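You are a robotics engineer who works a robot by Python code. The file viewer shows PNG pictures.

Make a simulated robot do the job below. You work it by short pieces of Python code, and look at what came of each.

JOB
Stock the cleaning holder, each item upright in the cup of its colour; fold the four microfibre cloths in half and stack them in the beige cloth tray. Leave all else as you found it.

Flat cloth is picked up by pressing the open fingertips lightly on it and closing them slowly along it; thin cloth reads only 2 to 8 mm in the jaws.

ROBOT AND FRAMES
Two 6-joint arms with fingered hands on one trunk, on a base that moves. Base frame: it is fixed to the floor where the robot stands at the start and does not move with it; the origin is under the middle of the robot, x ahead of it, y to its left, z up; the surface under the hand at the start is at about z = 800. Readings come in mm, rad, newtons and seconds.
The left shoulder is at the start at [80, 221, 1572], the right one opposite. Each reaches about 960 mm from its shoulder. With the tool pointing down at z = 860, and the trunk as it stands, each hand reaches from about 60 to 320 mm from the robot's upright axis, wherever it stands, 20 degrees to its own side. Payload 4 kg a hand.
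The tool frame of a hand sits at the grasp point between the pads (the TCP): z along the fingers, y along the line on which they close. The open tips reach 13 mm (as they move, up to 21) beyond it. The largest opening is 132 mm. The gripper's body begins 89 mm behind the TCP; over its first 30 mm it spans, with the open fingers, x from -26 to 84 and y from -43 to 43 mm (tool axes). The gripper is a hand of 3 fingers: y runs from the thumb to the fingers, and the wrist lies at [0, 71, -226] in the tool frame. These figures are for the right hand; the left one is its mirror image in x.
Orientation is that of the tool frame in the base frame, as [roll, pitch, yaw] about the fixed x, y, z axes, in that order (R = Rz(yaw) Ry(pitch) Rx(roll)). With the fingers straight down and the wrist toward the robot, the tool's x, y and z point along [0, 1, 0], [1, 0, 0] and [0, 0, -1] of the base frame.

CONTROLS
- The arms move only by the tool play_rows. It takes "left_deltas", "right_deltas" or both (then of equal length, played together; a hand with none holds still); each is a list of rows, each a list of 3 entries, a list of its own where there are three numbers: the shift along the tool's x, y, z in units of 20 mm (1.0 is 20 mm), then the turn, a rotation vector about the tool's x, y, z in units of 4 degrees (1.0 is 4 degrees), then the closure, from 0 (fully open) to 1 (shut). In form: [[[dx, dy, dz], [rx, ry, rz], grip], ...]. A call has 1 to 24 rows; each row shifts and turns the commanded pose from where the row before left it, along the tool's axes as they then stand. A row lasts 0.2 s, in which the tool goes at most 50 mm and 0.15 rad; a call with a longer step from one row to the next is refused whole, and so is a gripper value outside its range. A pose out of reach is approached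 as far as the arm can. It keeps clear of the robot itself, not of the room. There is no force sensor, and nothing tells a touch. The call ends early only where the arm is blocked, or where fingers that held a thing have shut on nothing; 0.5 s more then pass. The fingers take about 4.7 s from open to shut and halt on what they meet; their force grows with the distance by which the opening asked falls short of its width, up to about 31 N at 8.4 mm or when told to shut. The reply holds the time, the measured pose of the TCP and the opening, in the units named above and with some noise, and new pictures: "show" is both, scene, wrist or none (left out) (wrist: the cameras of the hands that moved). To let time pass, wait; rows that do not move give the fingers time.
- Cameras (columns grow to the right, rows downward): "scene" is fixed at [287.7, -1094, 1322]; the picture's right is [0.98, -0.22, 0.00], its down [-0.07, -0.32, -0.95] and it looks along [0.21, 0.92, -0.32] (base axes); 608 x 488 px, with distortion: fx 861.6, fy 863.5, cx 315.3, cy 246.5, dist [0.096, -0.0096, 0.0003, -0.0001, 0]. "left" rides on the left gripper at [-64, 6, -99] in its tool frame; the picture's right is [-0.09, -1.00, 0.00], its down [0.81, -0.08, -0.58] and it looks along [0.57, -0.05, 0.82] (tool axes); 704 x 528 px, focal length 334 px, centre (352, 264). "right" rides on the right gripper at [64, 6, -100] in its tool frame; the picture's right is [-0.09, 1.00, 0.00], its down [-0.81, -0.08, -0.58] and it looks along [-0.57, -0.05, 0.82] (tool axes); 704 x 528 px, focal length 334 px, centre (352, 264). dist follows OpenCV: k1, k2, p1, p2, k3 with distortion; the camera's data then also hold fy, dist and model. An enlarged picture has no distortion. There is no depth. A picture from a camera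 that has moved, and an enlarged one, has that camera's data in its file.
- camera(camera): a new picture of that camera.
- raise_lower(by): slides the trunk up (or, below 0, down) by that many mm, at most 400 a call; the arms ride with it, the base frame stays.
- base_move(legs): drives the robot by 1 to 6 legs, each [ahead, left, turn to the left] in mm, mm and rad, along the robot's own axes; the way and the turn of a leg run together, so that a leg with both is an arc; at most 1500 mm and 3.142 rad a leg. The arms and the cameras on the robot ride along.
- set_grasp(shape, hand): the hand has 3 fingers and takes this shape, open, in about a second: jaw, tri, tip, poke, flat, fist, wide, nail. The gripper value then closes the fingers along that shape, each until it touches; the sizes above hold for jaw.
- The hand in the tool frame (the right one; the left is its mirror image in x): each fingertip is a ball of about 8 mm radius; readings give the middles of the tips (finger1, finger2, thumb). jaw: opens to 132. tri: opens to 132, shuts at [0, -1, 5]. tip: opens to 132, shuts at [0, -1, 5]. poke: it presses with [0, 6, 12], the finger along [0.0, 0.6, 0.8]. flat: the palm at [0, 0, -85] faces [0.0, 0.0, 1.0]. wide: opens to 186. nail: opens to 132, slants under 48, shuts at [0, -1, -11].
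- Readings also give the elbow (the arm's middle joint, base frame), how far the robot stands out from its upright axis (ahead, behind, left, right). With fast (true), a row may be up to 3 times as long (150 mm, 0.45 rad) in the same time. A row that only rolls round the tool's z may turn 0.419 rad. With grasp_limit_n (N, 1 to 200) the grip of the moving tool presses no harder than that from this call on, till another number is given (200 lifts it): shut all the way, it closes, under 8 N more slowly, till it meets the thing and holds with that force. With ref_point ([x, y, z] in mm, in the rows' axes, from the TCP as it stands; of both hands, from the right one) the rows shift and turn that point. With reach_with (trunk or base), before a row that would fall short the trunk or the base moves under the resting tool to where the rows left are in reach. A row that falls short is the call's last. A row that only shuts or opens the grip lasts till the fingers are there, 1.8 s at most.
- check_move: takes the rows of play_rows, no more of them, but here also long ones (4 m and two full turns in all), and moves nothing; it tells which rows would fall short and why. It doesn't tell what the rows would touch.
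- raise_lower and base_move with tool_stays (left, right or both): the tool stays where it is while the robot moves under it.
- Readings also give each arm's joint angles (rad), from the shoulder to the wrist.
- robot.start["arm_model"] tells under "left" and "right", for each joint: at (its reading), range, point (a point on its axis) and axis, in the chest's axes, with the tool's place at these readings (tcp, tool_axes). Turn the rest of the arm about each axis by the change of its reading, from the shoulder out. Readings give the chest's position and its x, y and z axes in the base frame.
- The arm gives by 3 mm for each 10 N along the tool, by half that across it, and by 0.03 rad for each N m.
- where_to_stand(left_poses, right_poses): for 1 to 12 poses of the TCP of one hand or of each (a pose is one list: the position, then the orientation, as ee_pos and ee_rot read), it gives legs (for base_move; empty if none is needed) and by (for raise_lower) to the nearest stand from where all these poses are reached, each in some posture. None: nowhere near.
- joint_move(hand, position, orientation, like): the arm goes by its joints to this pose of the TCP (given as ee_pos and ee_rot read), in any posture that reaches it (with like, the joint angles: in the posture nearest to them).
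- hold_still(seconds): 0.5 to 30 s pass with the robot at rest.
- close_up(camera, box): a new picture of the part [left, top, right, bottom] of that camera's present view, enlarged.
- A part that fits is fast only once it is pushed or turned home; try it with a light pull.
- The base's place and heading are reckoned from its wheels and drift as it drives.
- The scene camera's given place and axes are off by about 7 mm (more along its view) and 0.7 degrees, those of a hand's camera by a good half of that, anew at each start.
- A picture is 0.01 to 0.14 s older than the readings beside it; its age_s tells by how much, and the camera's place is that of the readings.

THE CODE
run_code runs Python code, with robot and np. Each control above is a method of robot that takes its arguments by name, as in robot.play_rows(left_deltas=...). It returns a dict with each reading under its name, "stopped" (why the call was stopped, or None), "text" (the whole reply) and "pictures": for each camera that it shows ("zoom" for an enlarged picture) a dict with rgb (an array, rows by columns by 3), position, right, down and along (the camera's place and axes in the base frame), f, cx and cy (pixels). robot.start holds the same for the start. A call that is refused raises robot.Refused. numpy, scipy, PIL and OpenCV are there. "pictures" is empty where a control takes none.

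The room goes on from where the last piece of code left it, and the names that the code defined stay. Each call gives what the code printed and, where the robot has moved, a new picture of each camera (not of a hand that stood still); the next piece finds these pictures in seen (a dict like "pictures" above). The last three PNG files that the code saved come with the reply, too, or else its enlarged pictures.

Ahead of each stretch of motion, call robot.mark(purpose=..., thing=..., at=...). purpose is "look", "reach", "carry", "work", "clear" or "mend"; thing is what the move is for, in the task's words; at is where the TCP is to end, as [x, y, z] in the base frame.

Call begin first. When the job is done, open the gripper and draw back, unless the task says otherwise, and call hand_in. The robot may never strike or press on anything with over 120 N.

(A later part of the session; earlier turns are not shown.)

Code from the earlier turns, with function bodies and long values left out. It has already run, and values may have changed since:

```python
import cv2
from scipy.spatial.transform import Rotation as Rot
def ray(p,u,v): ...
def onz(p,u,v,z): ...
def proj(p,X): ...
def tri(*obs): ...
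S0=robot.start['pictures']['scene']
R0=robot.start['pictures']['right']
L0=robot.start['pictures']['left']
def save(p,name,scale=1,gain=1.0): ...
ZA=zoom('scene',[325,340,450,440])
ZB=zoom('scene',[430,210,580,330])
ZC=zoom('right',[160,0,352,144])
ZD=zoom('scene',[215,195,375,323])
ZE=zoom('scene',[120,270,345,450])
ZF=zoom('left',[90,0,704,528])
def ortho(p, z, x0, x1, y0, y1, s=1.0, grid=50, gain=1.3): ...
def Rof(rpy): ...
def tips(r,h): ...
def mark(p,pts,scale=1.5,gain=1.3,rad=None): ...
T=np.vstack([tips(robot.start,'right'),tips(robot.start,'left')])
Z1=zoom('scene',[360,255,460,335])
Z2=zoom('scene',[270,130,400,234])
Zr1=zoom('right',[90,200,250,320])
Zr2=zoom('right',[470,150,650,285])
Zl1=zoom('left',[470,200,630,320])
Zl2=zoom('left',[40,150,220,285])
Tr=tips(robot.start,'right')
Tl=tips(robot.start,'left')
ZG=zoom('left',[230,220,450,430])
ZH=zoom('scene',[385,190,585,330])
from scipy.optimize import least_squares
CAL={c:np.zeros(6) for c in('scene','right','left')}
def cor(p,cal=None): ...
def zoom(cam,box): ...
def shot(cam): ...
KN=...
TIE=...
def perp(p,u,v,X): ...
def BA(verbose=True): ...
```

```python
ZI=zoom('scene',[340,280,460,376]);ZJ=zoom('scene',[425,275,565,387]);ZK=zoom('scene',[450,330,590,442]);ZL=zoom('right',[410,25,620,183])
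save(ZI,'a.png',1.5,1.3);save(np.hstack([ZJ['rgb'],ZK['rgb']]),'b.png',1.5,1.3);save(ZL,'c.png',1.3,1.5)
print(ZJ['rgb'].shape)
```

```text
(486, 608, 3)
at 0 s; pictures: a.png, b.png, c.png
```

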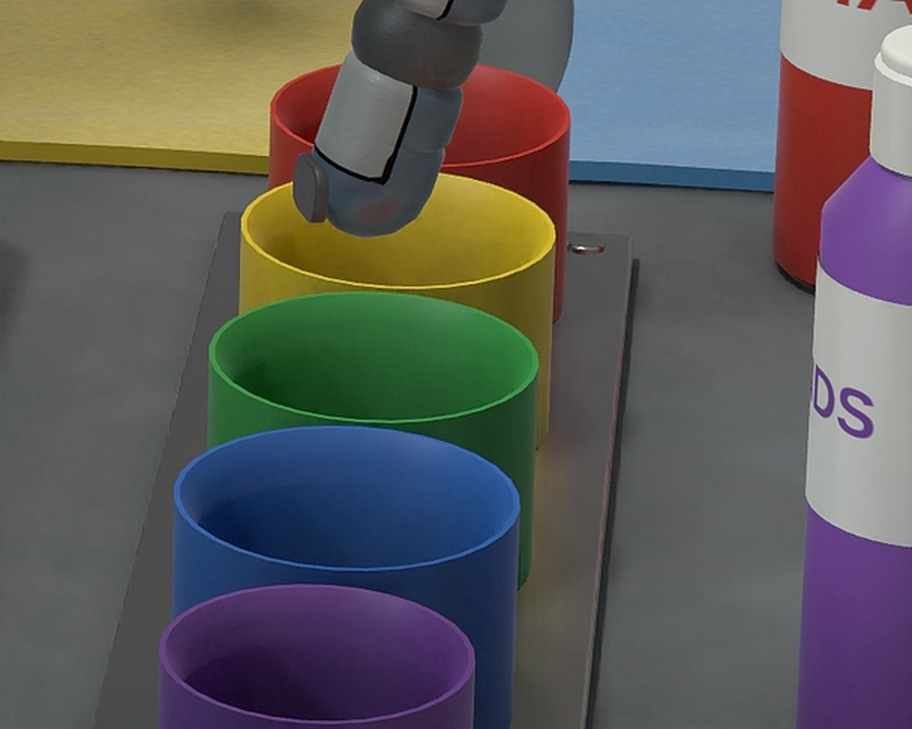

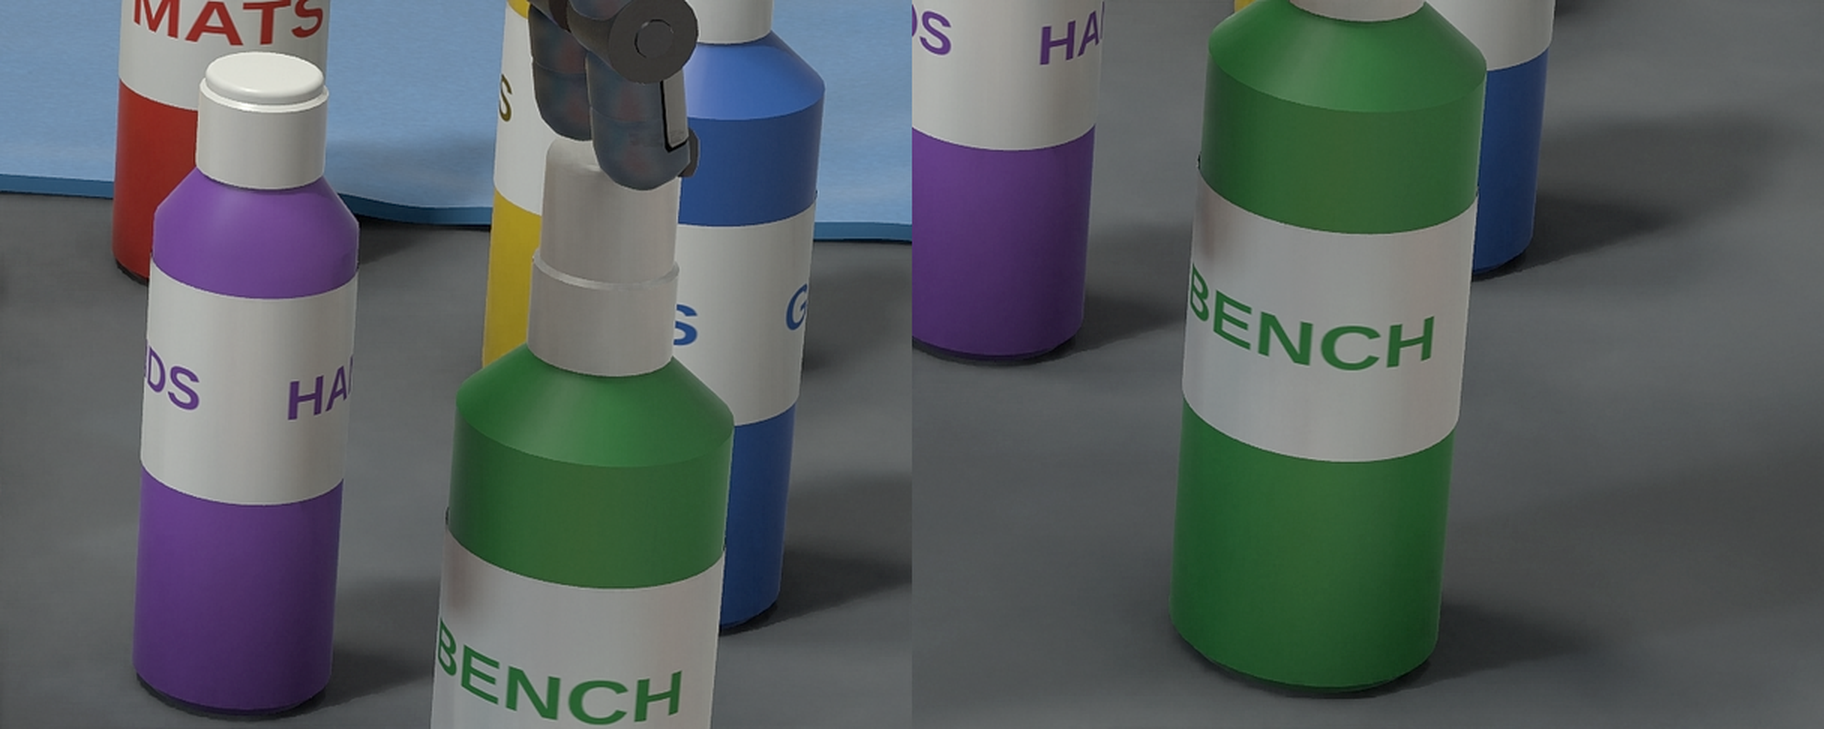

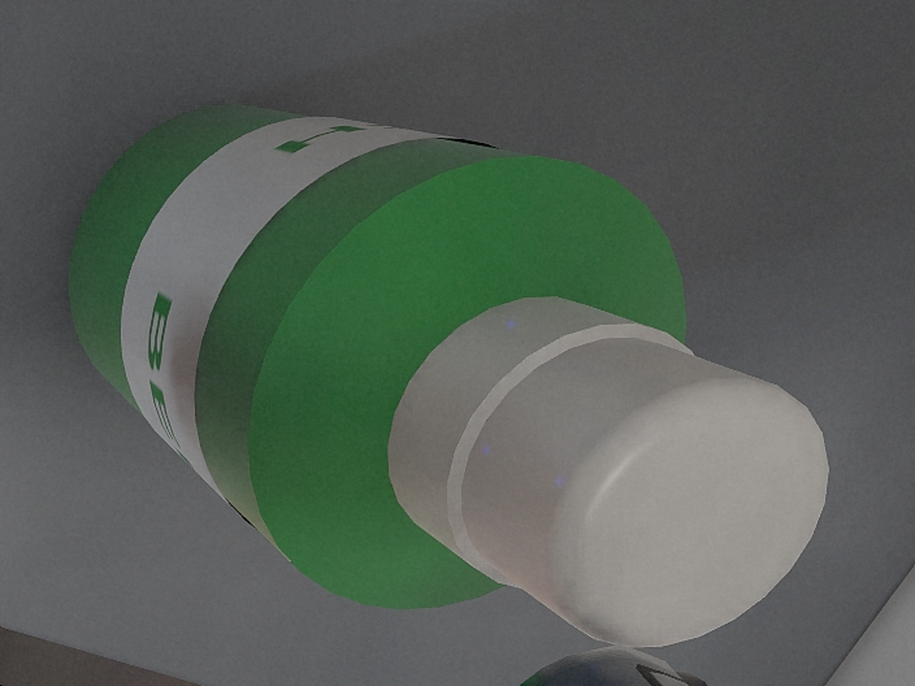

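```python
def fitcirc(obs,z=None,r=None,x0=None):
    # obs: list of (pic,u,v) on a level circle
    rays=[ray(cor(p),u,v) for p,u,v in obs]
    def un(x):
        return x[0],x[1],(x[2] if z is None else z),(x[3] if r is None else r)
    def res(x):
        cx,cy,cz,cr=un(x);out=[]
        for o,d in rays:
            P=o+d*(cz-o[2])/d[2];w=P[:2]-[cx,cy];n=w/np.linalg.norm(w)
            h=d[:2]/np.linalg.norm(d[:2]);k=1/np.sqrt(1+((n@h)**2)*(1/d[2]**2-1))
            out.append((np.linalg.norm(w)-cr)*k)
        return out+[1e-4*(x[2]-x0[2]),1e-4*(x[3]-x0[3])]
    if x0 is None:
        zz=z or 850;P=np.mean([o+d*(zz-o[2])/d[2] for o,d in rays],0);x0=[P[0],P[1],zz,r or 25]
    s=least_squares(res,x0);return np.array(un(s.x)),round(float(np.abs(s.fun).max()),2)
def O(p,s,pts,dx=0): return [(p,(u-dx)/s,v/s) for u,v in pts]
bk=O(ZA,1.5,[(224,352),(543,360),(383,281),(383,429)])+O(ZC,1.3,[(133,140),(380,433),(547,240),(178,300),(497,80)])
cb=fitcirc(bk);print('black',cb);zc=cb[0][2]
print('purple',fitcirc(O(ZA,1.5,[(263,190),(566,197),(414,126),(414,260)]),z=zc))
for n,pts in dict(purple=[(160,651),(475,658),(317,584),(317,723)],blue=[(174,494),(520,502),(347,425),(347,571)],green=[(209,353),(539,361),(374,292),(374,422)],yellow=[(241,227),(555,235),(440,174),(398,288)],red=[(271,112),(571,118),(480,66),(460,166)]).items():
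    print(n,fitcirc(O(ZI,1.5,pts),z=zc))
print('plate',[onz(cor(ZI),u/1.5,v/1.5,806) for u,v in[(224,212),(631,235)]])
g=fitcirc(O(ZK,1.5,[(1208,47),(1487,66),(1345,111)],912)+O(ZL,1.3,[(250,430),(520,155),(685,310),(400,608),(340,240)]),x0=[710,-250,900,23]);print('green shoulder',g)
g=fitcirc(O(ZK,1.5,[(1170,622),(1438,645),(1310,690)],912)+O(ZL,1.3,[(69,280),(220,105),(120,160)]),x0=[710,-250,803,23]);print('green base',g)
zb=g[0][2]
print('purple base',fitcirc(O(ZJ,1.5,[(133,668),(331,680),(232,711)]),z=zb))
print('red base',fitcirc(O(ZJ,1.5,[(112,252),(148,279),(122,267)]),z=zb,r=g[0][3],x0=[760,50,803,23]))
print('blue base',fitcirc(O(ZJ,1.5,[(779,595),(722,626),(760,615)]),z=zb,r=g[0][3],x0=[810,-100,803,23]))
print('green top',tri((cor(ZB),540/1.5,548/1.5),(cor(ZL),705/1.3,515/1.3)))
```

```text
black (array([ 559.2, -204.1,  846.9,   25.8]), 0.24)
purple (array([ 581.2, -148.2,  846.9,   26. ]), 0.0)
purple (array([ 581.3, -148.1,  846.9,   25.9]), 0.02)
blue (array([603.8, -90.6, 846.9,  30. ]), 0.07)
green (array([626.4, -33.2, 846.9,  30. ]), 0.13)
yellow (array([648.8,  24.1, 846.9,  29.9]), 0.18)
red (array([671.3,  81.1, 846.9,  29.9]), 0.2)
plate [array([646.5, 135.3, 806. ]), array([725.1, 104. , 806. ])]
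green shoulder (array([ 714.9, -249.1,  901.6,   26. ]), 8.18)
green base (array([ 710.7, -246.9,  802.5,   24.4]), 0.22)
purple base (array([ 700.1, -116.7,  802.5,   20.3]), 0.0)
red base (array([730.8,  79.6, 802.5,  24.4]), 1.27)
blue base (array([803.3, -98.5, 802.5,  24.4]), 0.07)
green top (array([ 712.1, -245.8,  961.9]), [0.6, 0.6])
at 0 s; pictures: none, as the robot has not moved
```

```python
def zat(p,u,v,xy,r=0):
    o,d=ray(cor(p),u,v);h=d[:2]/np.linalg.norm(d[:2]);t=((np.array(xy)-o[:2])@h-r)/np.linalg.norm(d[:2]);return o+d*t
G=(711,-246.6)
print('shoulder',zat(ZK,(1345-912)/1.5,111/1.5,G,24.4),'neck bottom',zat(ZJ,602/1.5,376/1.5,G,12.5),'collar top',zat(ZJ,606/1.5,287/1.5,G,12.5))
zs=zat(ZK,(1345-912)/1.5,111/1.5,G,24.4)[2];zn=zat(ZJ,602/1.5,376/1.5,G,12.5)[2];zt=zat(ZJ,606/1.5,287/1.5,G,12.5)[2]
print('green collar',fitcirc(O(ZB,1.5,[(468,640),(604,650),(535,665)]),z=zt,x0=[711,-246,zt,12]))
print('red shoulder',fitcirc(O(ZB,1.5,[(93,218),(288,223),(190,245)]),z=zs,x0=[760,50,zs,24]))
print('red collar',fitcirc(O(ZB,1.5,[(146,107),(247,111),(196,122)]),z=zt,x0=[760,50,zs,12]))
print('blue collar',fitcirc(O(ZB,1.5,[(694,352),(643,364),(596,355)]),z=zt,x0=[803,-98,zs,12]))
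for n,(u,v) in dict(blue=(644,254),yellow=(567,112),green=(541,541)).items():print(n,'top',onz(cor(ZB),u/1.5,v/1.5,963))
P_=(700.1,-116.7)
print('purple top',zat(ZJ,264/1.5,75/1.5,P_),'neck',zat(ZJ,260/1.5,189/1.5,P_,12.5),'shoulder',zat(ZJ,257/1.5,245/1.5,P_,20))
Zb=zoom('left',[600,140,704,340]);save(Zb,'a.png',1.3,2)
Zc=zoom('scene',[200,215,290,287]);save(Zc,'b.png',1.3,1.5)
```

```text
shoulder [ 700.8 -268.8  915.5] neck bottom [ 706.5 -258.3  927.4] collar top [ 706.1 -258.1  944.1]
green collar (array([ 711. , -248. ,  944.1,   12.8]), 0.0)
red shoulder (array([ -270.9, -3097.5,   915.5,  3343. ]), 4.08)
red collar (array([  156.5, -1495.9,   944.1,  1695.4]), 2.16)
blue collar (array([ 803.4, -100.8,  944.1,   12. ]), 0.0)
blue top [806.2 -95.  963. ]
yellow top [836.    6.1 963. ]
green top [ 711.7 -245.8  963. ]
purple top [ 700.4 -116.8  931.5] neck [ 695.8 -128.5  912.3] shoulder [ 692.9 -135.4  903.5]
at 0 s; pictures: a.png, b.png
```

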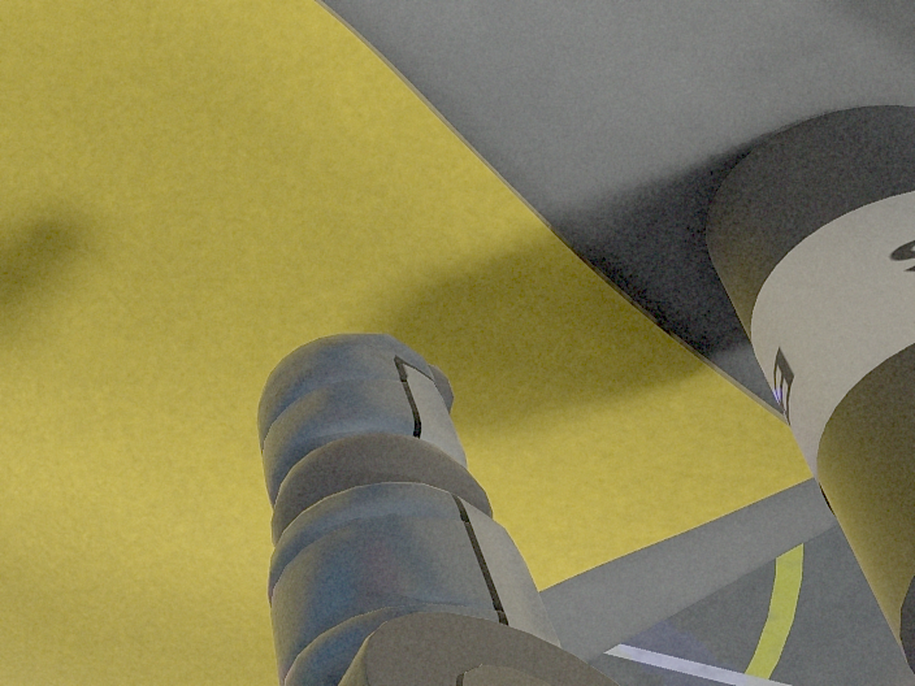

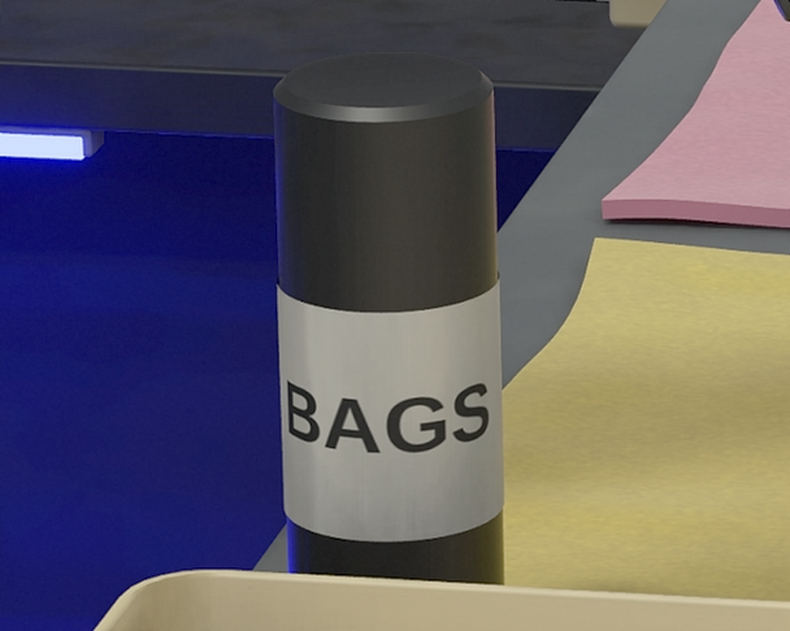

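```python
print('red',onz(cor(ZB),190.5/1.5,220/1.5,915.5),onz(cor(ZB),196.5/1.5,109/1.5,944.1))
print('red',fitcirc(O(ZB,1.5,[(93,218),(288,223),(190,245)]),z=zs,r=24.4,x0=[770,55,zs,24]))
b=fitcirc(O(Zb,1.3,[(707,215),(750,150),(880,105),(810,118)]),z=802,x0=[460,230,802,20]);print('black base',b)
b=fitcirc(O(Zb,1.3,[(707,215),(750,150),(880,105),(810,118)]),z=802,r=20.3,x0=[460,230,802,20]);print('black base',b)
print('black top',zat(Zc,384/1.3,81/1.3,b[0][:2]), zat(Zc,274/1.3,93/1.3,b[0][:2]),zat(Zc,494/1.3,93/1.3,b[0][:2]))
TH=np.radians(-21.4);U=np.array([np.cos(TH),np.sin(TH),0]);V=np.array([-np.sin(TH),np.cos(TH),0]);Zv=np.array([0,0,1.])
def uv(X): X=np.array(X,float);return np.array([X[:2]@U[:2],X[:2]@V[:2]]+([X[2]] if len(X)>2 else []))
def W(u,v,z): return u*U+v*V+z*Zv
# tray
print('tray base',[uv(onz(cor(ZE),u/1.5,v/1.5,801)) for u,v in[(160,558),(680,599),(735,570),(866,195)]])
for z in(845,850,855):print('tray rim',z,[uv(onz(cor(ZE),u/1.5,v/1.5,z)) for u,v in[(150,418),(690,459),(728,440),(866,85),(830,64),(420,42),(380,52),(116,400)]], uv(onz(cor(L0),960/1.6,47/1.6,z)))
print('table',[uv(onz(cor(p),u/1.5,v/1.5,800)) for p,u,v in[(ZE,10,635),(ZD,395,52),(ZH,808,160)]],uv(onz(cor(R0),590,194,800)))
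cl={'yellow':[(618,65),(448,413),(709,642),(1090,445)],'blue':[(541,34),(423,399),(191,214)],'pink':[(438,453),(386,582),(564,742),(692,658)],'green':[(409,437),(360,565),(194,247)]}
for n,c in cl.items():print(n,[uv(onz(cor(L0),u/1.6,v/1.6,805)) for u,v in c])
IT=dict(green=(711,-246.6),purple=(700.1,-116.7),blue=(804,-99),yellow=(835,4),red=(770,55),black=tuple(b[0][:2]))
CUP=dict(black=(559.2,-204.1),purple=(581.3,-148.1),blue=(603.8,-90.6),green=(626.4,-33.2),yellow=(648.8,24.1),red=(671.3,81.1))
for n in IT:print(n,uv(IT[n]),uv(CUP[n]))
```

```text
red [775.   85.  915.5] [775.7  86.5 944.1]
red (array([765.6,  61.6, 915.5,  24.4]), 6.01)
black base (array([461.9, 225. , 802. ,  19.4]), 0.06)
black base (array([461. , 225.4, 802. ,  20.3]), 0.19)
black top [461.4 225.4 931.5] [441.5 227.7 929.9] [481.1 222.5 928.7]
tray base [array([323.4,  11.1, 801. ]), array([486.7,   9.8, 801. ]), array([500.1,  29.6, 801. ]), array([500.1, 325.8, 801. ])]
tray rim 845 [array([320.6,  18.3, 845. ]), array([489.3,  15.7, 845. ]), array([498.4,  29.5, 845. ]), array([499.6, 329.3, 845. ]), array([482.7, 349.7, 845. ]), array([318.6, 350.9, 845. ]), array([305.9, 337.7, 845. ]), array([306.1,  28.7, 845. ])] [457.7 334.9 845. ]
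tray rim 850 [array([324.2,   8.7, 850. ]), array([491.2,   6.1, 850. ]), array([500.2,  19.8, 850. ]), array([501.3, 316.5, 850. ]), array([484.6, 336.6, 850. ]), array([322.3, 337.8, 850. ]), array([309.7, 324.8, 850. ]), array([309.9,  19. , 850. ])] [457.9 335.2 850. ]
tray rim 855 [array([327.8,  -0.9, 855. ]), array([493. ,  -3.5, 855. ]), array([501.9,  10.1, 855. ]), array([503. , 303.7, 855. ]), array([486.5, 323.6, 855. ]), array([325.9, 324.8, 855. ]), array([313.4, 311.9, 855. ]), array([313.6,   9.3, 855. ])] [458.  335.5 855. ]
table [array([293.8, -38.5, 800. ]), array([296.7, 974.2, 800. ]), array([913.4, 964.5, 800. ])] [910.5 -17.1 800. ]
yellow [array([572. , 396.5, 805. ]), array([584.3, 655.2, 805. ]), array([322.4, 670.6, 805. ]), array([307.8, 414. , 805. ])]
blue [array([613.9, 403.9, 805. ]), array([608.4, 660.9, 805. ]), array([868.9, 664. , 805. ])]
pink [array([578.9, 701.9, 805. ]), array([575.9, 943.1, 805. ]), array([313.3, 952.6, 805. ]), array([318.8, 698.2, 805. ])]
green [array([608.8, 710.2, 805. ]), array([613.4, 953.8, 805. ]), array([867.4, 695.9, 805. ])]
green [752.   29.8] [595.3 197.6]
purple [694.4 146.8] [595.3  74.2]
blue [784.7 201.2] [595.2 136. ]
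yellow [776.  308.4] [595.3 259.2]
red [696.8 332.2] [595.4 320.5]
black [347.  378.1] [595.1  14. ]
at 0 s; pictures: none, as the robot has not moved
```

```python
IT['red']=(775.3,85.5)
AM=robot.start['arm_model']
JI=[0,1,3,4,5,6]
def rotm(a,t):
    K=np.array([[0,-a[2],a[1]],[a[2],0,-a[0]],[-a[1],a[0],0]]);return np.eye(3)+np.sin(t)*K+(1-np.cos(t))*K@K
class Arm:
    def __init__(s,h):
        m=AM[h];s.q0=np.array(m['at'])[JI];s.rg=np.array(m['range'])[JI];s.p=np.array(m['point'])[JI];s.a=np.array(m['axis'])[JI];s.a/=np.linalg.norm(s.a,axis=1)[:,None]
        s.tcp=np.array(m['tcp']);R=np.array(m['tool_axes']).T;u_,_,v_=np.linalg.svd(R);s.R=u_@v_
    def fk(s,q,full=False):
        R=np.eye(3);t=np.zeros(3);P=[];A=[]
        for i in range(6):
            P.append(R@s.p[i]+t);A.append(R@s.a[i])
            Ri=rotm(s.a[i],q[i]-s.q0[i]);t=t+R@(s.p[i]-Ri@s.p[i]);R=R@Ri
        if full:return R@s.tcp+t,R@s.R,np.array(P),np.array(A)
        return R@s.tcp+t,R@s.R
    def ik(s,p,R,q,it=60,clip=True):
        q=np.array(q,float)
        for k in range(it):
            x,Rc,P,A=s.fk(q,True);e=np.r_[(p-x)/300,Rot.from_matrix(R@Rc.T).as_rotvec()]
            if np.linalg.norm(e)<3e-4:return q,True
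            J=np.vstack([np.cross(A,x-P).T/300,A.T]);dq=J.T@np.linalg.solve(J@J.T+1e-3*np.eye(6),e)
            n=np.abs(dq).max();q=q+dq*min(1,.4/n)
            if clip:q=np.clip(q,s.rg[:,0],s.rg[:,1])
        return q,np.linalg.norm(e)<5e-3
    def margin(s,q): return np.minimum(q-s.rg[:,0],s.rg[:,1]-q)
ARM={h:Arm(h) for h in('left','right')}
def Rz(a): return rotm(np.array([0,0,1.]),a)
def Rt(yaw,tilt=0,tdir=0):
    # table frame; yaw (deg): direction of tool y from +u; tilt: tool z leans toward direction tdir
    y=np.radians(yaw);Y=np.array([np.cos(y),np.sin(y),0]);Z=np.array([0,0,-1.]);R=np.stack([np.cross(Y,Z),Y,Z],1)
    d=np.radians(tdir);return rotm(np.array([np.sin(d),-np.cos(d),0]),np.radians(tilt))@R
def sols(h,p,R,stand):
    u0,v0,hd,zc=stand;B=Rz(np.radians(hd));pc=B.T@(np.array(p,float)-[u0,v0,zc])-[5,0,0];Rc=B.T@R;out=[];A=ARM[h]
    for j5,j6,j7 in[(0,-1.2,0),(0,-1.2,2),(0,-1.2,-2),(2.3,1.2,0),(-2.3,1.2,0),(1.3,-1.2,2),(-1.3,-1.2,-2),(1.3,-1.2,-2),(-1.3,-1.2,2)]:
        q,ok=A.ik(pc,Rc,[0,.6,1.0,j5,j6,j7])
        if ok and not any(np.abs(q-o).max()<.1 for o in out):out.append(q)
    return out
A=ARM['right'];print(np.linalg.norm(A.p[2]-A.p[1]),np.linalg.norm(A.p[4]-A.p[2]))
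np.set_printoptions(precision=2,suppress=True,linewidth=150)
for zc in(1450,1350):
  for yaw in(0,45,90,135,180,-135,-90,-45):
    print(zc,yaw,[sols('right',p,Rt(yaw),(0,450,0,zc)) for p in[(785,201,940),(595,197,940)]])
def pose6(p,R):
    B=Rz(TH);return list(B@np.array(p,float))+list(Rot.from_matrix(B@R).as_euler('xyz'))
for u in(800,850,880):
    r=robot.where_to_stand(right_poses=[pose6((u,300,830),Rt(0)),pose6((u,100,830),Rt(0))]);print({k:v for k,v in r.items() if k not in('pictures',)})
```

```text
376.8791981524053 344.1811877485462
1450 0 [[], []]
1450 45 [[], []]
1450 90 [[], [array([-0.07,  0.38,  1.44, -0.72, -1.81, -1.68]), array([-0.07,  0.38,  1.44,  2.42,  1.81,  1.46])]]
1450 135 [[array([-0.03,  0.93,  0.48, -0.6 , -0.98, -2.09]), array([-0.03,  0.93,  0.48,  2.54,  0.98,  1.05])], [array([-0.04,  0.24,  1.64, -0.5 , -1.39, -2.35]), array([-0.04,  0.24,  1.64,  2.64,  1.39,  0.79])]]
1450 180 [[], []]
1450 -135 [[array([ 0.12,  0.98,  0.38,  0.65, -0.99,  1.98]), array([ 0.12,  0.98,  0.38, -2.49,  0.99, -1.17])], [array([ 0.18,  0.26,  1.61,  0.56, -1.45,  2.24]), array([ 0.18,  0.26,  1.61, -2.58,  1.45, -0.91])]]
1450 -90 [[], [array([ 0.2 ,  0.41,  1.4 ,  0.72, -1.88,  1.58]), array([ 0.2 ,  0.41,  1.4 , -2.42,  1.88, -1.56])]]
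1450 -45 [[], []]
1350 0 [[], []]
1350 45 [[], []]
1350 90 [[], [array([-0.07,  0.45,  1.63, -0.78, -2.  , -1.87]), array([-0.07,  0.45,  1.63,  2.36,  2.  ,  1.27])]]
1350 135 [[array([-0.03,  0.87,  0.88, -0.51, -1.28, -2.29]), array([-0.03,  0.87,  0.88,  2.63,  1.28,  0.85])], [array([-0.04,  0.33,  1.82, -0.49, -1.63, -2.48]), array([-0.04,  0.33,  1.82,  2.65,  1.63,  0.66])]]
1350 180 [[], []]
1350 -135 [[array([ 0.12,  0.89,  0.85,  0.55, -1.31,  2.21]), array([ 0.12,  0.89,  0.85, -2.59,  1.31, -0.93])], [array([ 0.18,  0.35,  1.79,  0.56, -1.68,  2.38]), array([ 0.18,  0.35,  1.8 , -2.58,  1.68, -0.76])]]
1350 -90 [[], []]
1350 -45 [[], []]
{'stopped': None, 'text': 'legs: None\nby: None', 'legs': None, 'by': None}
{'stopped': None, 'text': 'legs: None\nby: None', 'legs': None, 'by': None}
{'stopped': None, 'text': 'legs: None\nby: None', 'legs': None, 'by': None}
at 0 s; pictures: scene
```

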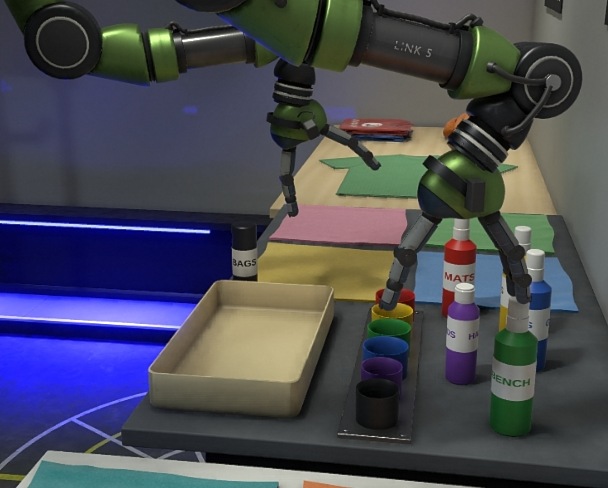

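```python
def stand_of(r):
    x,y,h=0.6,0.3,0.001
    for a,l,t in r['legs']:
        if abs(t)>1e-6:
            s,c=np.sin(t)/t,(1-np.cos(t))/t;a,l=a*s-l*c,a*c+l*s
        x+=a*np.cos(h)-l*np.sin(h);y+=a*np.sin(h)+l*np.cos(h);h+=t
    return uv((x,y)),round(np.degrees(h-TH),1),r['by']
for u,yaw,z in[(780,135,940),(850,135,830),(870,135,830),(890,135,830),(700,90,830),(750,90,830),(800,90,830),(600,0,830),(500,0,830),(400,0,830)]:
    r=robot.where_to_stand(right_poses=[pose6((u,400,z),Rt(yaw))],left_poses=[pose6((u,700,z),Rt(-yaw))]);print(u,yaw,r['legs'],r['by'],stand_of(r) if r['legs'] is not None else None)
```

```text
780 135 [[300.0, 150.0, 0.0]] -200.0 (array([224.79, 249.84]), np.float64(21.5), -200.0)
850 135 [[375.0, 225.0, 0.0]] -300.0 (array([267.15, 347.08]), np.float64(21.5), -300.0)
870 135 [[375.0, 225.0, 0.0]] -400.0 (array([267.15, 347.08]), np.float64(21.5), -400.0)
890 135 [[375.0, 225.0, 0.0], [0.0, 0.0, -0.262]] -400.0 (array([267.15, 347.08]), np.float64(6.4), -400.0)
700 90 [[450.0, 300.0, 0.0], [0.0, 0.0, -0.262]] -100.0 (array([309.52, 444.32]), np.float64(6.4), -100.0)
750 90 [[450.0, 300.0, 0.0], [0.0, 0.0, -0.262]] -100.0 (array([309.52, 444.32]), np.float64(6.4), -100.0)
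800 90 [[450.0, 375.0, 0.0], [0.0, 0.0, -0.262]] -200.0 (array([282.08, 514.12]), np.float64(6.4), -200.0)
600 0 [[450.0, 300.0, 0.0], [0.0, 0.0, -0.262]] 0.0 (array([309.52, 444.32]), np.float64(6.4), 0.0)
500 0 [[450.0, 300.0, 0.0], [0.0, 0.0, -0.262]] 0.0 (array([309.52, 444.32]), np.float64(6.4), 0.0)
400 0 [[300.0, 75.0, 0.0]] -100.0 (array([252.22, 180.04]), np.float64(21.5), -100.0)
at 0 s; pictures: scene
```

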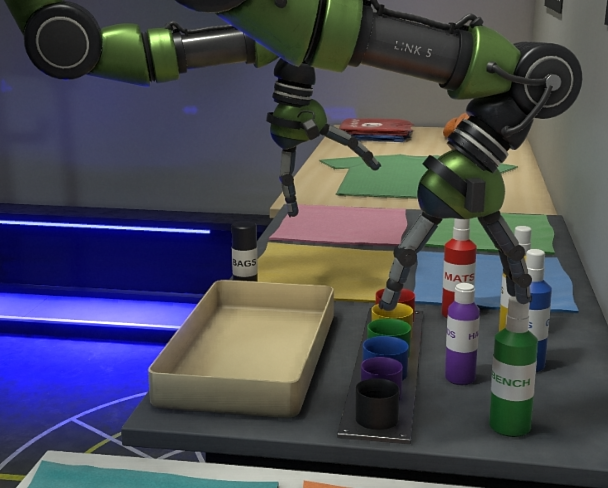

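```python
def chk(h,pts,yaw,stand,tilt=0):
    out=[];q=np.array([0,.6,1.0,-.3,-1.3,-2.5])*([1,1,1,1,1,1] if h=='right' else [1,1,1,-1,1,-1])
    u0,v0,hd,zc=stand;B=Rz(np.radians(hd))
    for p in pts:
        pc=B.T@(np.array(p,float)-[u0,v0,zc])-[5,0,0];qq,ok=ARM[h].ik(pc,B.T@Rt(yaw,tilt),q)
        el=B@(ARM[h].fk(qq,True)[2][2]+[5,0,0])+[u0,v0,zc]
        print('  ',p,ok,qq,'elbow',el.round())
pts=[(347,378,915),(347,378,1030),(595,14,925),(595,14,1030),(694,147,925),(752,30,950),(752,30,1020),(785,201,950),(776,308,950),(595,320,1020)]
for st,yaw in[((10,500,0,1390),135),((10,532,0,1390),130)]:
    print(st,yaw);chk('right',pts,yaw,st)
pts=[(335,427,815),(630,427,815),(420,427,1130),(700,427,1100),(365,427,1090),(470,427,950)]
for st in[(10,532,0,1390),(-40,532,0,1390),(10,532,0,1480)]:
    print(st);chk('right',pts,176,st)
```

```text
(10, 500, 0, 1390) 135
   (347, 378, 915) True [-0.62 -0.28  2.32 -0.71 -1.83 -2.  ] elbow [  36.  239. 1020.]
   (347, 378, 1030) False [-0.63 -0.07  2.54 -0.85 -2.01 -2.32] elbow [ 100.  286. 1014.]
   (595, 14, 925) True [ 0.44  0.37  1.59 -0.23 -1.3  -2.81] elbow [ 246.  206. 1055.]
   (595, 14, 1030) True [ 0.44  0.48  1.74 -0.22 -1.56 -2.87] elbow [ 279.  190. 1077.]
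   (694, 147, 925) True [ 0.15  0.53  1.34 -0.41 -1.3  -2.51] elbow [ 310.  247. 1086.]
   (752, 30, 950) True [ 0.32  0.82  0.9  -0.33 -1.1  -2.62] elbow [ 375.  187. 1162.]
   (752, 30, 1020) True [ 0.32  0.85  1.04 -0.31 -1.27 -2.68] elbow [ 382.  184. 1172.]
   (785, 201, 950) True [ 0.04  0.82  0.89 -0.48 -1.2  -2.34] elbow [ 391.  266. 1164.]
   (776, 308, 950) True [-0.12  0.8   0.92 -0.55 -1.3  -2.2 ] elbow [ 385.  316. 1159.]
   (595, 320, 1020) True [-0.2   0.38  1.88 -0.58 -1.78 -2.43] elbow [ 263.  314. 1057.]
(10, 532, 0, 1390) 130
   (347, 378, 915) True [-0.52 -0.32  2.35 -0.71 -1.81 -2.  ] elbow [  21.  271. 1022.]
   (347, 378, 1030) False [-0.52 -0.1   2.57 -0.84 -2.01 -2.33] elbow [  91.  311. 1014.]
   (595, 14, 925) True [ 0.49  0.42  1.52 -0.26 -1.29 -2.77] elbow [ 255.  224. 1063.]
   (595, 14, 1030) True [ 0.49  0.52  1.67 -0.25 -1.54 -2.83] elbow [ 285.  208. 1085.]
   (694, 147, 925) True [ 0.2   0.55  1.3  -0.43 -1.3  -2.47] elbow [ 316.  267. 1092.]
   (752, 30, 950) True [ 0.35  0.88  0.79 -0.37 -1.07 -2.54] elbow [ 384.  203. 1180.]
   (752, 30, 1020) True [ 0.35  0.9   0.95 -0.34 -1.24 -2.61] elbow [ 388.  202. 1188.]
   (785, 201, 950) True [ 0.09  0.85  0.83 -0.51 -1.2  -2.29] elbow [ 397.  285. 1173.]
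   (776, 308, 950) True [-0.08  0.81  0.91 -0.57 -1.32 -2.16] elbow [ 388.  335. 1161.]
   (595, 320, 1020) True [-0.14  0.38  1.88 -0.59 -1.8  -2.41] elbow [ 264.  335. 1057.]
(10, 532, 0, 1390)
   (335, 427, 815) True [-0.61 -0.46  2.15 -0.45 -1.15 -2.39] elbow [ -18.  235. 1037.]
   (630, 427, 815) True [-0.25  0.28  1.4  -0.24 -1.02 -2.76] elbow [ 226.  346. 1041.]
   (420, 427, 1130) False [-0.44  0.3   2.54 -0.39 -2.01 -2.96] elbow [ 223.  373. 1043.]
   (700, 427, 1100) True [-0.22  0.7   1.59 -0.18 -1.61 -2.92] elbow [ 354.  370. 1128.]
   (365, 427, 1090) False [-0.53  0.06  2.57 -0.43 -2.01 -2.87] elbow [ 143.  342. 1019.]
   (470, 427, 950) True [-0.37 -0.03  2.19 -0.28 -1.52 -2.78] elbow [ 116.  321. 1015.]
(-40, 532, 0, 1390)
   (335, 427, 815) True [-0.49 -0.34  2.07 -0.39 -1.14 -2.52] elbow [ -38.  269. 1024.]
   (630, 427, 815) True [-0.23  0.42  1.18 -0.23 -0.95 -2.77] elbow [ 225.  354. 1065.]
   (420, 427, 1130) False [-0.37  0.36  2.39 -0.32 -2.01 -2.95] elbow [ 197.  372. 1053.]
   (700, 427, 1100) True [-0.2   0.81  1.36 -0.17 -1.5  -2.92] elbow [ 333.  371. 1161.]
   (365, 427, 1090) False [-0.44  0.15  2.53 -0.36 -2.01 -2.9 ] elbow [ 127.  352. 1026.]
   (470, 427, 950) True [-0.32  0.09  2.06 -0.25 -1.49 -2.81] elbow [ 108.  334. 1020.]
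(10, 532, 0, 1480)
   (335, 427, 815) True [-0.61 -0.43  1.87 -0.53 -0.93 -2.25] elbow [ -10.  241. 1124.]
   (630, 427, 815) True [-0.25  0.32  1.08 -0.3  -0.75 -2.67] elbow [ 239.  350. 1137.]
   (420, 427, 1130) True [-0.44  0.03  2.46 -0.33 -1.84 -2.83] elbow [ 134.  331. 1107.]
   (700, 427, 1100) True [-0.22  0.58  1.51 -0.19 -1.42 -2.89] elbow [ 322.  363. 1188.]
   (365, 427, 1090) True [-0.53 -0.2   2.53 -0.38 -1.72 -2.71] elbow [  60.  293. 1105.]
   (470, 427, 950) True [-0.37 -0.12  2.   -0.29 -1.26 -2.7 ] elbow [  86.  309. 1104.]
at 0 s; pictures: none, as the robot has not moved
```

```python
from scipy.spatial.transform import Slerp
LAST=robot.start; DR=np.zeros(3)   # drift: du,dv,dtheta (table frame)
GRIP={'left':0.,'right':0.}; LOG=[]
def toW(p=None,R=None):
    B=Rz(DR[2])@Rz(-TH)
    if R is not None:return B@R
    return B@np.array(p,float)+[DR[0],DR[1],0]
def toB(p):
    return (Rz(DR[2])@Rz(-TH)).T@(np.array(p,float)-[DR[0],DR[1],0])
def tcp(h,r=None):
    r=r or LAST;return toW(r[h+'_ee_pos']),toW(R=Rof(r[h+'_ee_rot']))
def wtips(h,r=None):
    r=r or LAST;p,R=tcp(h,r);return p+np.array(r[h+'_fingertips'])@R.T
def wp(p,dr=None):
    q=cor(p);d=np.zeros(3) if p['cam']=='scene' else (dr if dr is not None else p.get('dr',np.zeros(3)))
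    B=Rz(d[2])@Rz(-TH);q['position']=B@q['position']+[d[0],d[1],0]
    for k in('right','down','along'):q[k]=B@q[k]
    return q
def zoom(cam,box):
    p=robot.close_up(camera=cam,box=[int(b) for b in box])['pictures']['zoom'];p['cam']=cam;p['dr']=DR.copy();return p
def shot(cam):
    p=robot.camera(camera=cam)['pictures'][cam];p['cam']=cam;p['dr']=DR.copy();return p
def yawof(R): return np.degrees(np.arctan2(R[1,1],R[0,1]))
def upd(r,show=True):
    global LAST
    LAST=r
    for h in('left','right'):LOG.append((h,GRIP[h],r[h+'_gripper_width'],r[h+'_fingertips']))
    if r['stopped']:print('STOPPED',r['stopped'])
    if show:
        for h in('left','right'):
            p,R=tcp(h);print(h,p.round(1),'yaw %.1f z'%yawof(R),R[:,2].round(3).tolist(),'w',r[h+'_gripper_width'],'q',np.array(r[h+'_joint angles'])[JI])
        print('t',r['time_s'],'chest',r['chest position'],'base',toW(r['robot x, y, heading'][:2]+[0])[:2],round(np.degrees(r['robot x, y, heading'][2]-TH+DR[2]),2))
    return r
def rows_of(p0,R0,poses,grips):
    rows=[]
    for (p,R),g in zip(poses,grips):
        rows.append([(R0.T@(p-p0)/20).round(4).tolist(),(Rot.from_matrix(R0.T@R).as_rotvec()/np.radians(4)).round(4).tolist(),float(np.clip(g,0,1))]);p0,R0=p,R
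    return rows
def chest(r=None):
    r=r or LAST;return toW(r['chest position']),toW(R=np.array(r['chest axes']).T)
def qof(h): return np.array(LAST[h+'_joint angles'])[JI]
def ikW(h,p,R,q=None):
    c,C=chest();return ARM[h].ik(C.T@(np.array(p,float)-c),C.T@R,qof(h) if q is None else q)
def ease(n,ramp=2):
    w=np.array([min(1,(i+.7)/(ramp+.7),(n-i-.3)/(ramp+.7)) for i in range(n)]);return np.cumsum(w)/w.sum()
def jpath(h,q1,n):
    q0=qof(h);c,C=chest();p0,R0=tcp(h);x0,Rm0=ARM[h].fk(q0);off=p0-(c+C@x0);Ro=R0@(C@Rm0).T;out=[]
    for s in ease(n):
        x,R=ARM[h].fk(q0+(q1-q0)*s);out.append((c+C@x+off*(1-s),Rot.from_rotvec(Rot.from_matrix(Ro).as_rotvec()*(1-s)).as_matrix()@C@R))
    return out
qR,ok1=ARM['right'].ik(np.array([347-10,378-510,1150-1571.]),Rt(135),[-.6,-.1,2.4,-.8,-1.9,-2.2])
qL,ok2=ARM['left'].ik(np.array([430-10,170,1150-1571.]),Rt(-165),[-.2,-.1,2.3,.3,-1.7,2.7])
print(qR,ok1,qL,ok2)
PR=jpath('right',qR,24);PL=jpath('left',qL,24)
for (p,R),(p2,R2) in zip(PR,PL):print(p.round(),round(yawof(R)),R[:,2],'|',p2.round(),round(yawof(R2)),R2[:,2])
rr=rows_of(*tcp('right'),PR,np.minimum(.45,np.arange(24)*.03));rl=rows_of(*tcp('left'),PL,np.minimum(.6,np.arange(24)*.035))
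print(max(np.linalg.norm(r[0])*20 for r in rr+rl),max(np.linalg.norm(r[1])*np.radians(4) for r in rr+rl))
print(robot.check_move(left_deltas=rl,right_deltas=rr)['text'])
```

```text
[-0.58 -0.21  2.44 -0.74 -1.94 -2.16] True [-0.24 -0.08  2.34 -0.32 -1.63  3.  ] False
[680. -18. 985.] 23 [ 0.01  0.01 -1.  ] | [483. 429. 990.] 23 [ 0.44  0.2  -0.87]
[678.  -7. 984.] 27 [ 0.02  0.04 -1.  ] | [482. 436. 996.] 27 [ 0.44  0.26 -0.86]
[673.  10. 983.] 33 [ 0.04  0.08 -1.  ] | [ 479.  445. 1006.] 33 [ 0.42  0.36 -0.83]
[666.  26. 983.] 40 [ 0.05  0.11 -0.99] | [ 474.  453. 1017.] 40 [ 0.39  0.44 -0.8 ]
[657.  41. 984.] 46 [ 0.06  0.15 -0.99] | [ 468.  460. 1028.] 47 [ 0.36  0.52 -0.77]
[646.  54. 986.] 53 [ 0.06  0.18 -0.98] | [ 461.  466. 1040.] 55 [ 0.32  0.59 -0.74]
[634.  66. 989.] 60 [ 0.06  0.21 -0.98] | [ 452.  470. 1051.] 63 [ 0.27  0.65 -0.71]
[620.  76. 993.] 66 [ 0.05  0.23 -0.97] | [ 442.  472. 1063.] 73 [ 0.21  0.7  -0.69]
[604.  85. 998.] 73 [ 0.04  0.25 -0.97] | [ 431.  473. 1074.] 83 [ 0.15  0.73 -0.66]
[ 588.   92. 1004.] 80 [ 0.02  0.26 -0.97] | [ 420.  472. 1084.] 94 [ 0.09  0.76 -0.65]
[ 570.   96. 1011.] 86 [ 0.01  0.26 -0.96] | [ 409.  470. 1094.] 105 [ 0.03  0.77 -0.64]
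[ 552.   99. 1018.] 93 [-0.01  0.26 -0.96] | [ 397.  466. 1103.] 116 [-0.03  0.77 -0.64]
[ 534.   99. 1026.] 100 [-0.02  0.26 -0.97] | [ 385.  461. 1111.] 126 [-0.08  0.76 -0.64]
[ 515.   98. 1035.] 106 [-0.04  0.25 -0.97] | [ 374.  454. 1118.] 136 [-0.13  0.74 -0.65]
[ 496.   94. 1045.] 112 [-0.05  0.23 -0.97] | [ 364.  446. 1125.] 144 [-0.18  0.72 -0.67]
[ 477.   89. 1055.] 119 [-0.06  0.21 -0.98] | [ 354.  437. 1131.] 152 [-0.21  0.68 -0.7 ]
[ 459.   81. 1066.] 125 [-0.06  0.19 -0.98] | [ 346.  427. 1136.] 160 [-0.24  0.64 -0.73]
[ 441.   72. 1078.] 130 [-0.06  0.16 -0.98] | [ 338.  416. 1140.] 166 [-0.25  0.59 -0.77]
[ 424.   60. 1091.] 136 [-0.06  0.13 -0.99] | [ 332.  405. 1145.] 172 [-0.25  0.54 -0.81]
[ 407.   47. 1105.] 142 [-0.05  0.1  -0.99] | [ 328.  393. 1149.] 178 [-0.24  0.48 -0.84]
[ 392.   33. 1120.] 147 [-0.04  0.07 -1.  ] | [ 325.  380. 1154.] -177 [-0.22  0.42 -0.88]
[ 377.   17. 1135.] 152 [-0.02  0.03 -1.  ] | [ 323.  368. 1159.] -171 [-0.18  0.35 -0.92]
[ 369.    6. 1145.] 155 [-0.01  0.01 -1.  ] | [ 323.  360. 1163.] -168 [-0.15  0.31 -0.94]
[ 365.    1. 1149.] 156 [-0. -0. -1.] | [ 323.  357. 1164.] -166 [-0.14  0.3  -0.94]
26.575755116270923 0.143330211707871
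every row is in reach
left fingertips at the last pose, as now bent (base frame): [[358.0, 237.0, 1169.0], [355.0, 214.0, 1162.0], [504.0, 206.0, 1156.0]]
right fingertips at the last pose, as now bent (base frame): [[278.0, -88.0, 1146.0], [295.0, -71.0, 1145.0], [391.0, -185.0, 1146.0]]
at 0 s; pictures: scene
```

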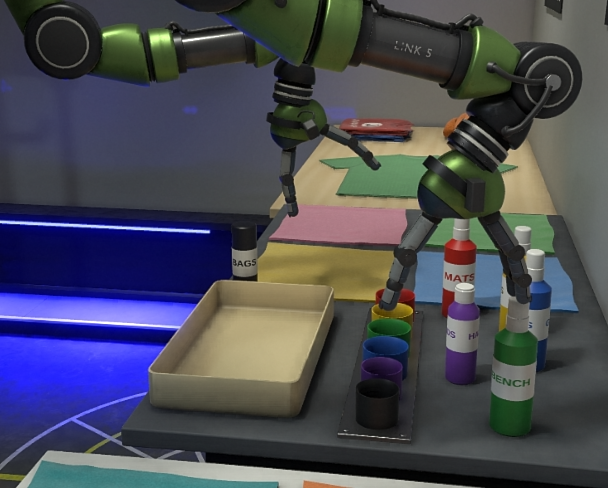

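```python
qL,ok2=ARM['left'].ik(np.array([430-10,170,1150-1571.]),Rt(-160),[-.2,-.1,2.3,-.3,-1.7,-2.7]);print(qL,ok2)
def straight(h,P):
    p0=tcp(h)[0];p1=P[-1][0];return [(p0+(p1-p0)*s,R) for s,(p,R) in zip(ease(len(P)),P)]
PR=straight('right',jpath('right',qR,24));PL=straight('left',jpath('left',qL,24))
def sim(h,P,verbose=False):
    q=qof(h);mn=9;bad=[]
    for i,(p,R) in enumerate(P):
        q,ok=ikW(h,p,R,q);m=ARM[h].margin(q).min();mn=min(mn,m)
        if not ok:bad.append(i)
        if verbose:print(i,p.round(),round(yawof(R)),R[:,2],q,ok)
    return bad,round(mn,2)
print(sim('right',PR,True),sim('left',PL,True))
rr=rows_of(*tcp('right'),PR,np.minimum(.45,np.maximum(0,np.arange(24)-4)*.03));rl=rows_of(*tcp('left'),PL,np.minimum(.6,np.arange(24)*.035))
print(max(np.linalg.norm(r[0])*20 for r in rr+rl),max(np.linalg.norm(r[1])*np.radians(4) for r in rr+rl))
print(robot.check_move(left_deltas=rl,right_deltas=rr)['text'])
```

```text
[-0.26 -0.11  2.35 -0.38 -1.63 -2.67] True
0 [677. -23. 988.] 23 [ 0.01  0.01 -1.  ] [ 0.08  0.77  0.58 -0.07 -2.01 -0.12] False
1 [668. -22. 992.] 27 [ 0.02  0.04 -1.  ] [ 0.07  0.67  0.77 -0.1  -2.01 -0.2 ] False
2 [ 653.  -21. 1000.] 33 [ 0.04  0.08 -1.  ] [ 0.06  0.57  0.98 -0.15 -2.01 -0.33] False
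3 [ 639.  -20. 1007.] 40 [ 0.05  0.11 -0.99] [ 0.05  0.49  1.14 -0.2  -2.01 -0.46] False
4 [ 624.  -19. 1015.] 46 [ 0.06  0.15 -0.99] [ 0.04  0.43  1.27 -0.25 -2.01 -0.6 ] False
5 [ 610.  -18. 1023.] 53 [ 0.06  0.18 -0.98] [ 0.03  0.37  1.39 -0.29 -2.01 -0.72] False
6 [ 596.  -17. 1030.] 60 [ 0.06  0.21 -0.98] [ 0.01  0.32  1.49 -0.33 -2.01 -0.85] False
7 [ 581.  -15. 1038.] 66 [ 0.05  0.23 -0.97] [-0.    0.27  1.58 -0.36 -2.01 -0.97] False
8 [ 567.  -14. 1045.] 73 [ 0.04  0.25 -0.97] [-0.01  0.22  1.66 -0.39 -2.01 -1.08] False
9 [ 552.  -13. 1053.] 80 [ 0.02  0.26 -0.97] [-0.03  0.18  1.74 -0.42 -2.01 -1.19] False
10 [ 538.  -12. 1060.] 86 [ 0.01  0.26 -0.96] [-0.05  0.14  1.81 -0.45 -2.01 -1.29] False
11 [ 523.  -11. 1068.] 93 [-0.01  0.26 -0.96] [-0.07  0.1   1.88 -0.47 -2.01 -1.39] False
12 [ 509.  -10. 1075.] 100 [-0.02  0.26 -0.97] [-0.1   0.07  1.94 -0.49 -2.01 -1.49] False
13 [ 494.   -9. 1083.] 106 [-0.04  0.25 -0.97] [-0.12  0.03  2.   -0.51 -2.01 -1.58] False
14 [ 480.   -8. 1090.] 112 [-0.05  0.23 -0.97] [-0.15  0.    2.06 -0.52 -2.01 -1.66] False
15 [ 465.   -6. 1098.] 119 [-0.06  0.21 -0.98] [-0.19 -0.03  2.12 -0.54 -2.01 -1.74] False
16 [ 451.   -5. 1105.] 125 [-0.06  0.19 -0.98] [-0.23 -0.06  2.18 -0.56 -2.   -1.82] True
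17 [ 436.   -4. 1113.] 130 [-0.06  0.16 -0.98] [-0.27 -0.09  2.23 -0.58 -1.98 -1.89] True
18 [ 422.   -3. 1120.] 136 [-0.06  0.13 -0.99] [-0.32 -0.12  2.28 -0.61 -1.97 -1.95] True
19 [ 407.   -2. 1128.] 142 [-0.05  0.1  -0.99] [-0.38 -0.15  2.32 -0.64 -1.96 -2.01] True
20 [ 393.   -1. 1135.] 147 [-0.04  0.07 -1.  ] [-0.44 -0.17  2.37 -0.67 -1.95 -2.07] True
21 [ 378.    0. 1143.] 152 [-0.02  0.03 -1.  ] [-0.51 -0.19  2.41 -0.7  -1.94 -2.12] True
22 [ 369.    1. 1147.] 155 [-0.01  0.01 -1.  ] [-0.56 -0.21  2.43 -0.73 -1.94 -2.15] True
23 [ 365.    1. 1149.] 156 [-0. -0. -1.] [-0.58 -0.21  2.44 -0.74 -1.94 -2.16] True
0 [482. 425. 989.] 20 [ 0.46  0.16 -0.87] [ 0.    0.25  1.43 -0.01 -1.88 -0.04] True
1 [477. 422. 994.] 15 [ 0.49  0.13 -0.86] [ 0.01  0.23  1.48 -0.02 -1.87 -0.13] True
2 [ 470.  417. 1001.] 7 [ 0.53  0.07 -0.84] [ 0.02  0.19  1.55 -0.04 -1.87 -0.28] True
3 [ 463.  411. 1009.] -1 [ 0.56  0.01 -0.83] [ 0.03  0.15  1.61 -0.06 -1.85 -0.43] True
4 [ 457.  406. 1016.] -9 [ 0.58 -0.05 -0.81] [ 0.05  0.12  1.66 -0.07 -1.84 -0.57] True
5 [ 450.  401. 1024.] -18 [ 0.59 -0.11 -0.8 ] [ 0.06  0.1   1.71 -0.09 -1.82 -0.72] True
6 [ 443.  396. 1031.] -26 [ 0.58 -0.17 -0.79] [ 0.07  0.08  1.76 -0.1  -1.8  -0.86] True
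7 [ 436.  391. 1038.] -35 [ 0.57 -0.22 -0.79] [ 0.08  0.06  1.8  -0.11 -1.78 -1.  ] True
8 [ 429.  385. 1046.] -44 [ 0.55 -0.27 -0.79] [ 0.08  0.04  1.84 -0.12 -1.77 -1.14] True
9 [ 422.  380. 1053.] -53 [ 0.52 -0.31 -0.8 ] [ 0.08  0.03  1.87 -0.13 -1.75 -1.27] True
10 [ 415.  375. 1061.] -61 [ 0.48 -0.35 -0.8 ] [ 0.08  0.02  1.91 -0.13 -1.73 -1.4 ] True
11 [ 408.  370. 1068.] -69 [ 0.44 -0.37 -0.82] [ 0.08  0.01  1.94 -0.14 -1.72 -1.53] True
12 [ 401.  364. 1076.] -77 [ 0.4  -0.39 -0.83] [ 0.07  0.    1.98 -0.15 -1.71 -1.65] True
13 [ 394.  359. 1083.] -84 [ 0.35 -0.39 -0.85] [ 0.06 -0.01  2.02 -0.16 -1.7  -1.77] True
14 [ 387.  354. 1090.] -91 [ 0.3  -0.39 -0.87] [ 0.04 -0.02  2.05 -0.17 -1.69 -1.89] True
15 [ 380.  349. 1098.] -98 [ 0.25 -0.37 -0.89] [ 0.02 -0.03  2.09 -0.19 -1.68 -2.  ] True
16 [ 373.  344. 1105.] -104 [ 0.2  -0.35 -0.92] [-0.01 -0.04  2.13 -0.2  -1.67 -2.11] True
17 [ 366.  338. 1113.] -110 [ 0.16 -0.31 -0.94] [-0.04 -0.05  2.17 -0.22 -1.66 -2.21] True
18 [ 360.  333. 1120.] -116 [ 0.11 -0.26 -0.96] [-0.08 -0.06  2.21 -0.25 -1.66 -2.31] True
19 [ 353.  328. 1128.] -122 [ 0.08 -0.21 -0.98] [-0.12 -0.07  2.24 -0.27 -1.65 -2.41] True
20 [ 346.  323. 1135.] -128 [ 0.04 -0.14 -0.99] [-0.16 -0.08  2.28 -0.31 -1.64 -2.5 ] True
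21 [ 339.  317. 1142.] -134 [ 0.02 -0.07 -1.  ] [-0.21 -0.1   2.32 -0.34 -1.64 -2.59] True
22 [ 334.  314. 1147.] -137 [ 0.   -0.02 -1.  ] [-0.25 -0.11  2.34 -0.37 -1.63 -2.65] True
23 [ 333.  313. 1149.] -139 [-0. -0. -1.] [-0.26 -0.11  2.35 -0.38 -1.63 -2.67] True
([0, 1, 2, 3, 4, 5, 6, 7, 8, 9, 10, 11, 12, 13, 14, 15], np.float64(0.0)) ([], np.float64(0.13))
16.34864569314535 0.13538597735182908
right hand would fall short: row 1, 2, 3, 4, 5, 6, 7, 8, 9, 10, 11, 12, 13, 21, 22, 23 (row 1: joint 5 at its end (1 is at the shoulder); short by 4.0 mm and 0.017 rad; another posture of the arm reaches the last pose; with reach_with the robot looks for a place from which the rows are in reach)
left fingertips at the last pose, as now bent (base frame): [[349.0, 156.0, 1145.0], [357.0, 133.0, 1145.0], [493.0, 195.0, 1146.0]]
right fingertips at the last pose, as now bent (base frame): [[278.0, -88.0, 1145.0], [295.0, -71.0, 1145.0], [391.0, -185.0, 1146.0]]
at 0 s; pictures: scene
```

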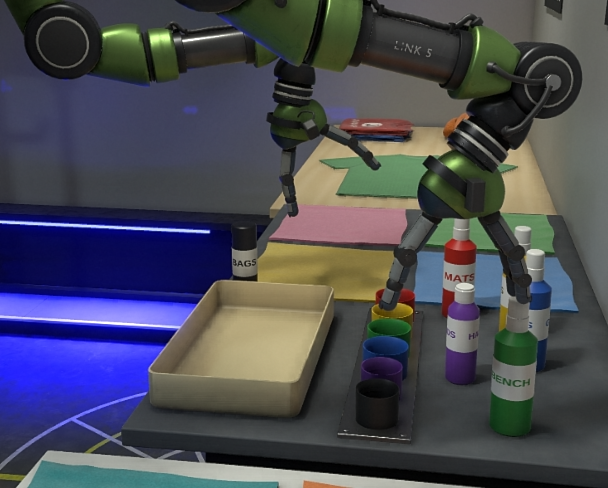

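```python
qR,ok1=ARM['right'].ik(np.array([347-10,378-510,1145-1571.]),Rt(145,8),[-.6,-.1,2.4,-.8,-1.9,-2.2]);print(qR,ok1)
PR=straight('right',jpath('right',qR,24));ss=ease(24)
ax=np.array([np.sin(-TH),-np.cos(-TH),0])
PR=[(p,rotm(ax,np.radians(17)*np.sin(np.pi*s**0.6))@R) for (p,R),s in zip(PR,ss)]
print(sim('right',PR))
rr=rows_of(*tcp('right'),PR,np.minimum(.45,np.maximum(0,np.arange(24)-4)*.03))
print(max(np.linalg.norm(r[1])*np.radians(4) for r in rr+rl))
t=robot.check_move(left_deltas=rl,right_deltas=rr)['text'];print(t)
if t.startswith('every row'):
    robot.mark(purpose='reach',thing='black roll of bags',at=toB(PR[-1][0]).tolist())
    GRIP.update(left=rl[-1][2],right=rr[-1][2]);upd(robot.play_rows(left_deltas=rl,right_deltas=rr))
```

```text
[-0.64 -0.35  2.49 -0.74 -1.71 -2.14] True
([0, 1, 2, 3], np.float64(0.0))
0.16105821851401783
right hand would fall short: row 1, 2, 3, 4, 5, 6, 7, 8, 9, 10, 11, 12, 13, 14, 15, 16, 17, 18, 19, 20, 21, 22, 23, 24 (row 1: joint 5 at its end (1 is at the shoulder); short by 5.0 mm and 0.07 rad; another posture of the arm reaches the last pose; with reach_with the robot looks for a place from which the rows are in reach)
left fingertips at the last pose, as now bent (base frame): [[349.0, 156.0, 1145.0], [357.0, 133.0, 1145.0], [493.0, 195.0, 1146.0]]
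right fingertips at the last pose, as now bent (base frame): [[272.0, -99.0, 1131.0], [286.0, -80.0, 1133.0], [400.0, -175.0, 1150.0]]
at 0 s; pictures: scene
```

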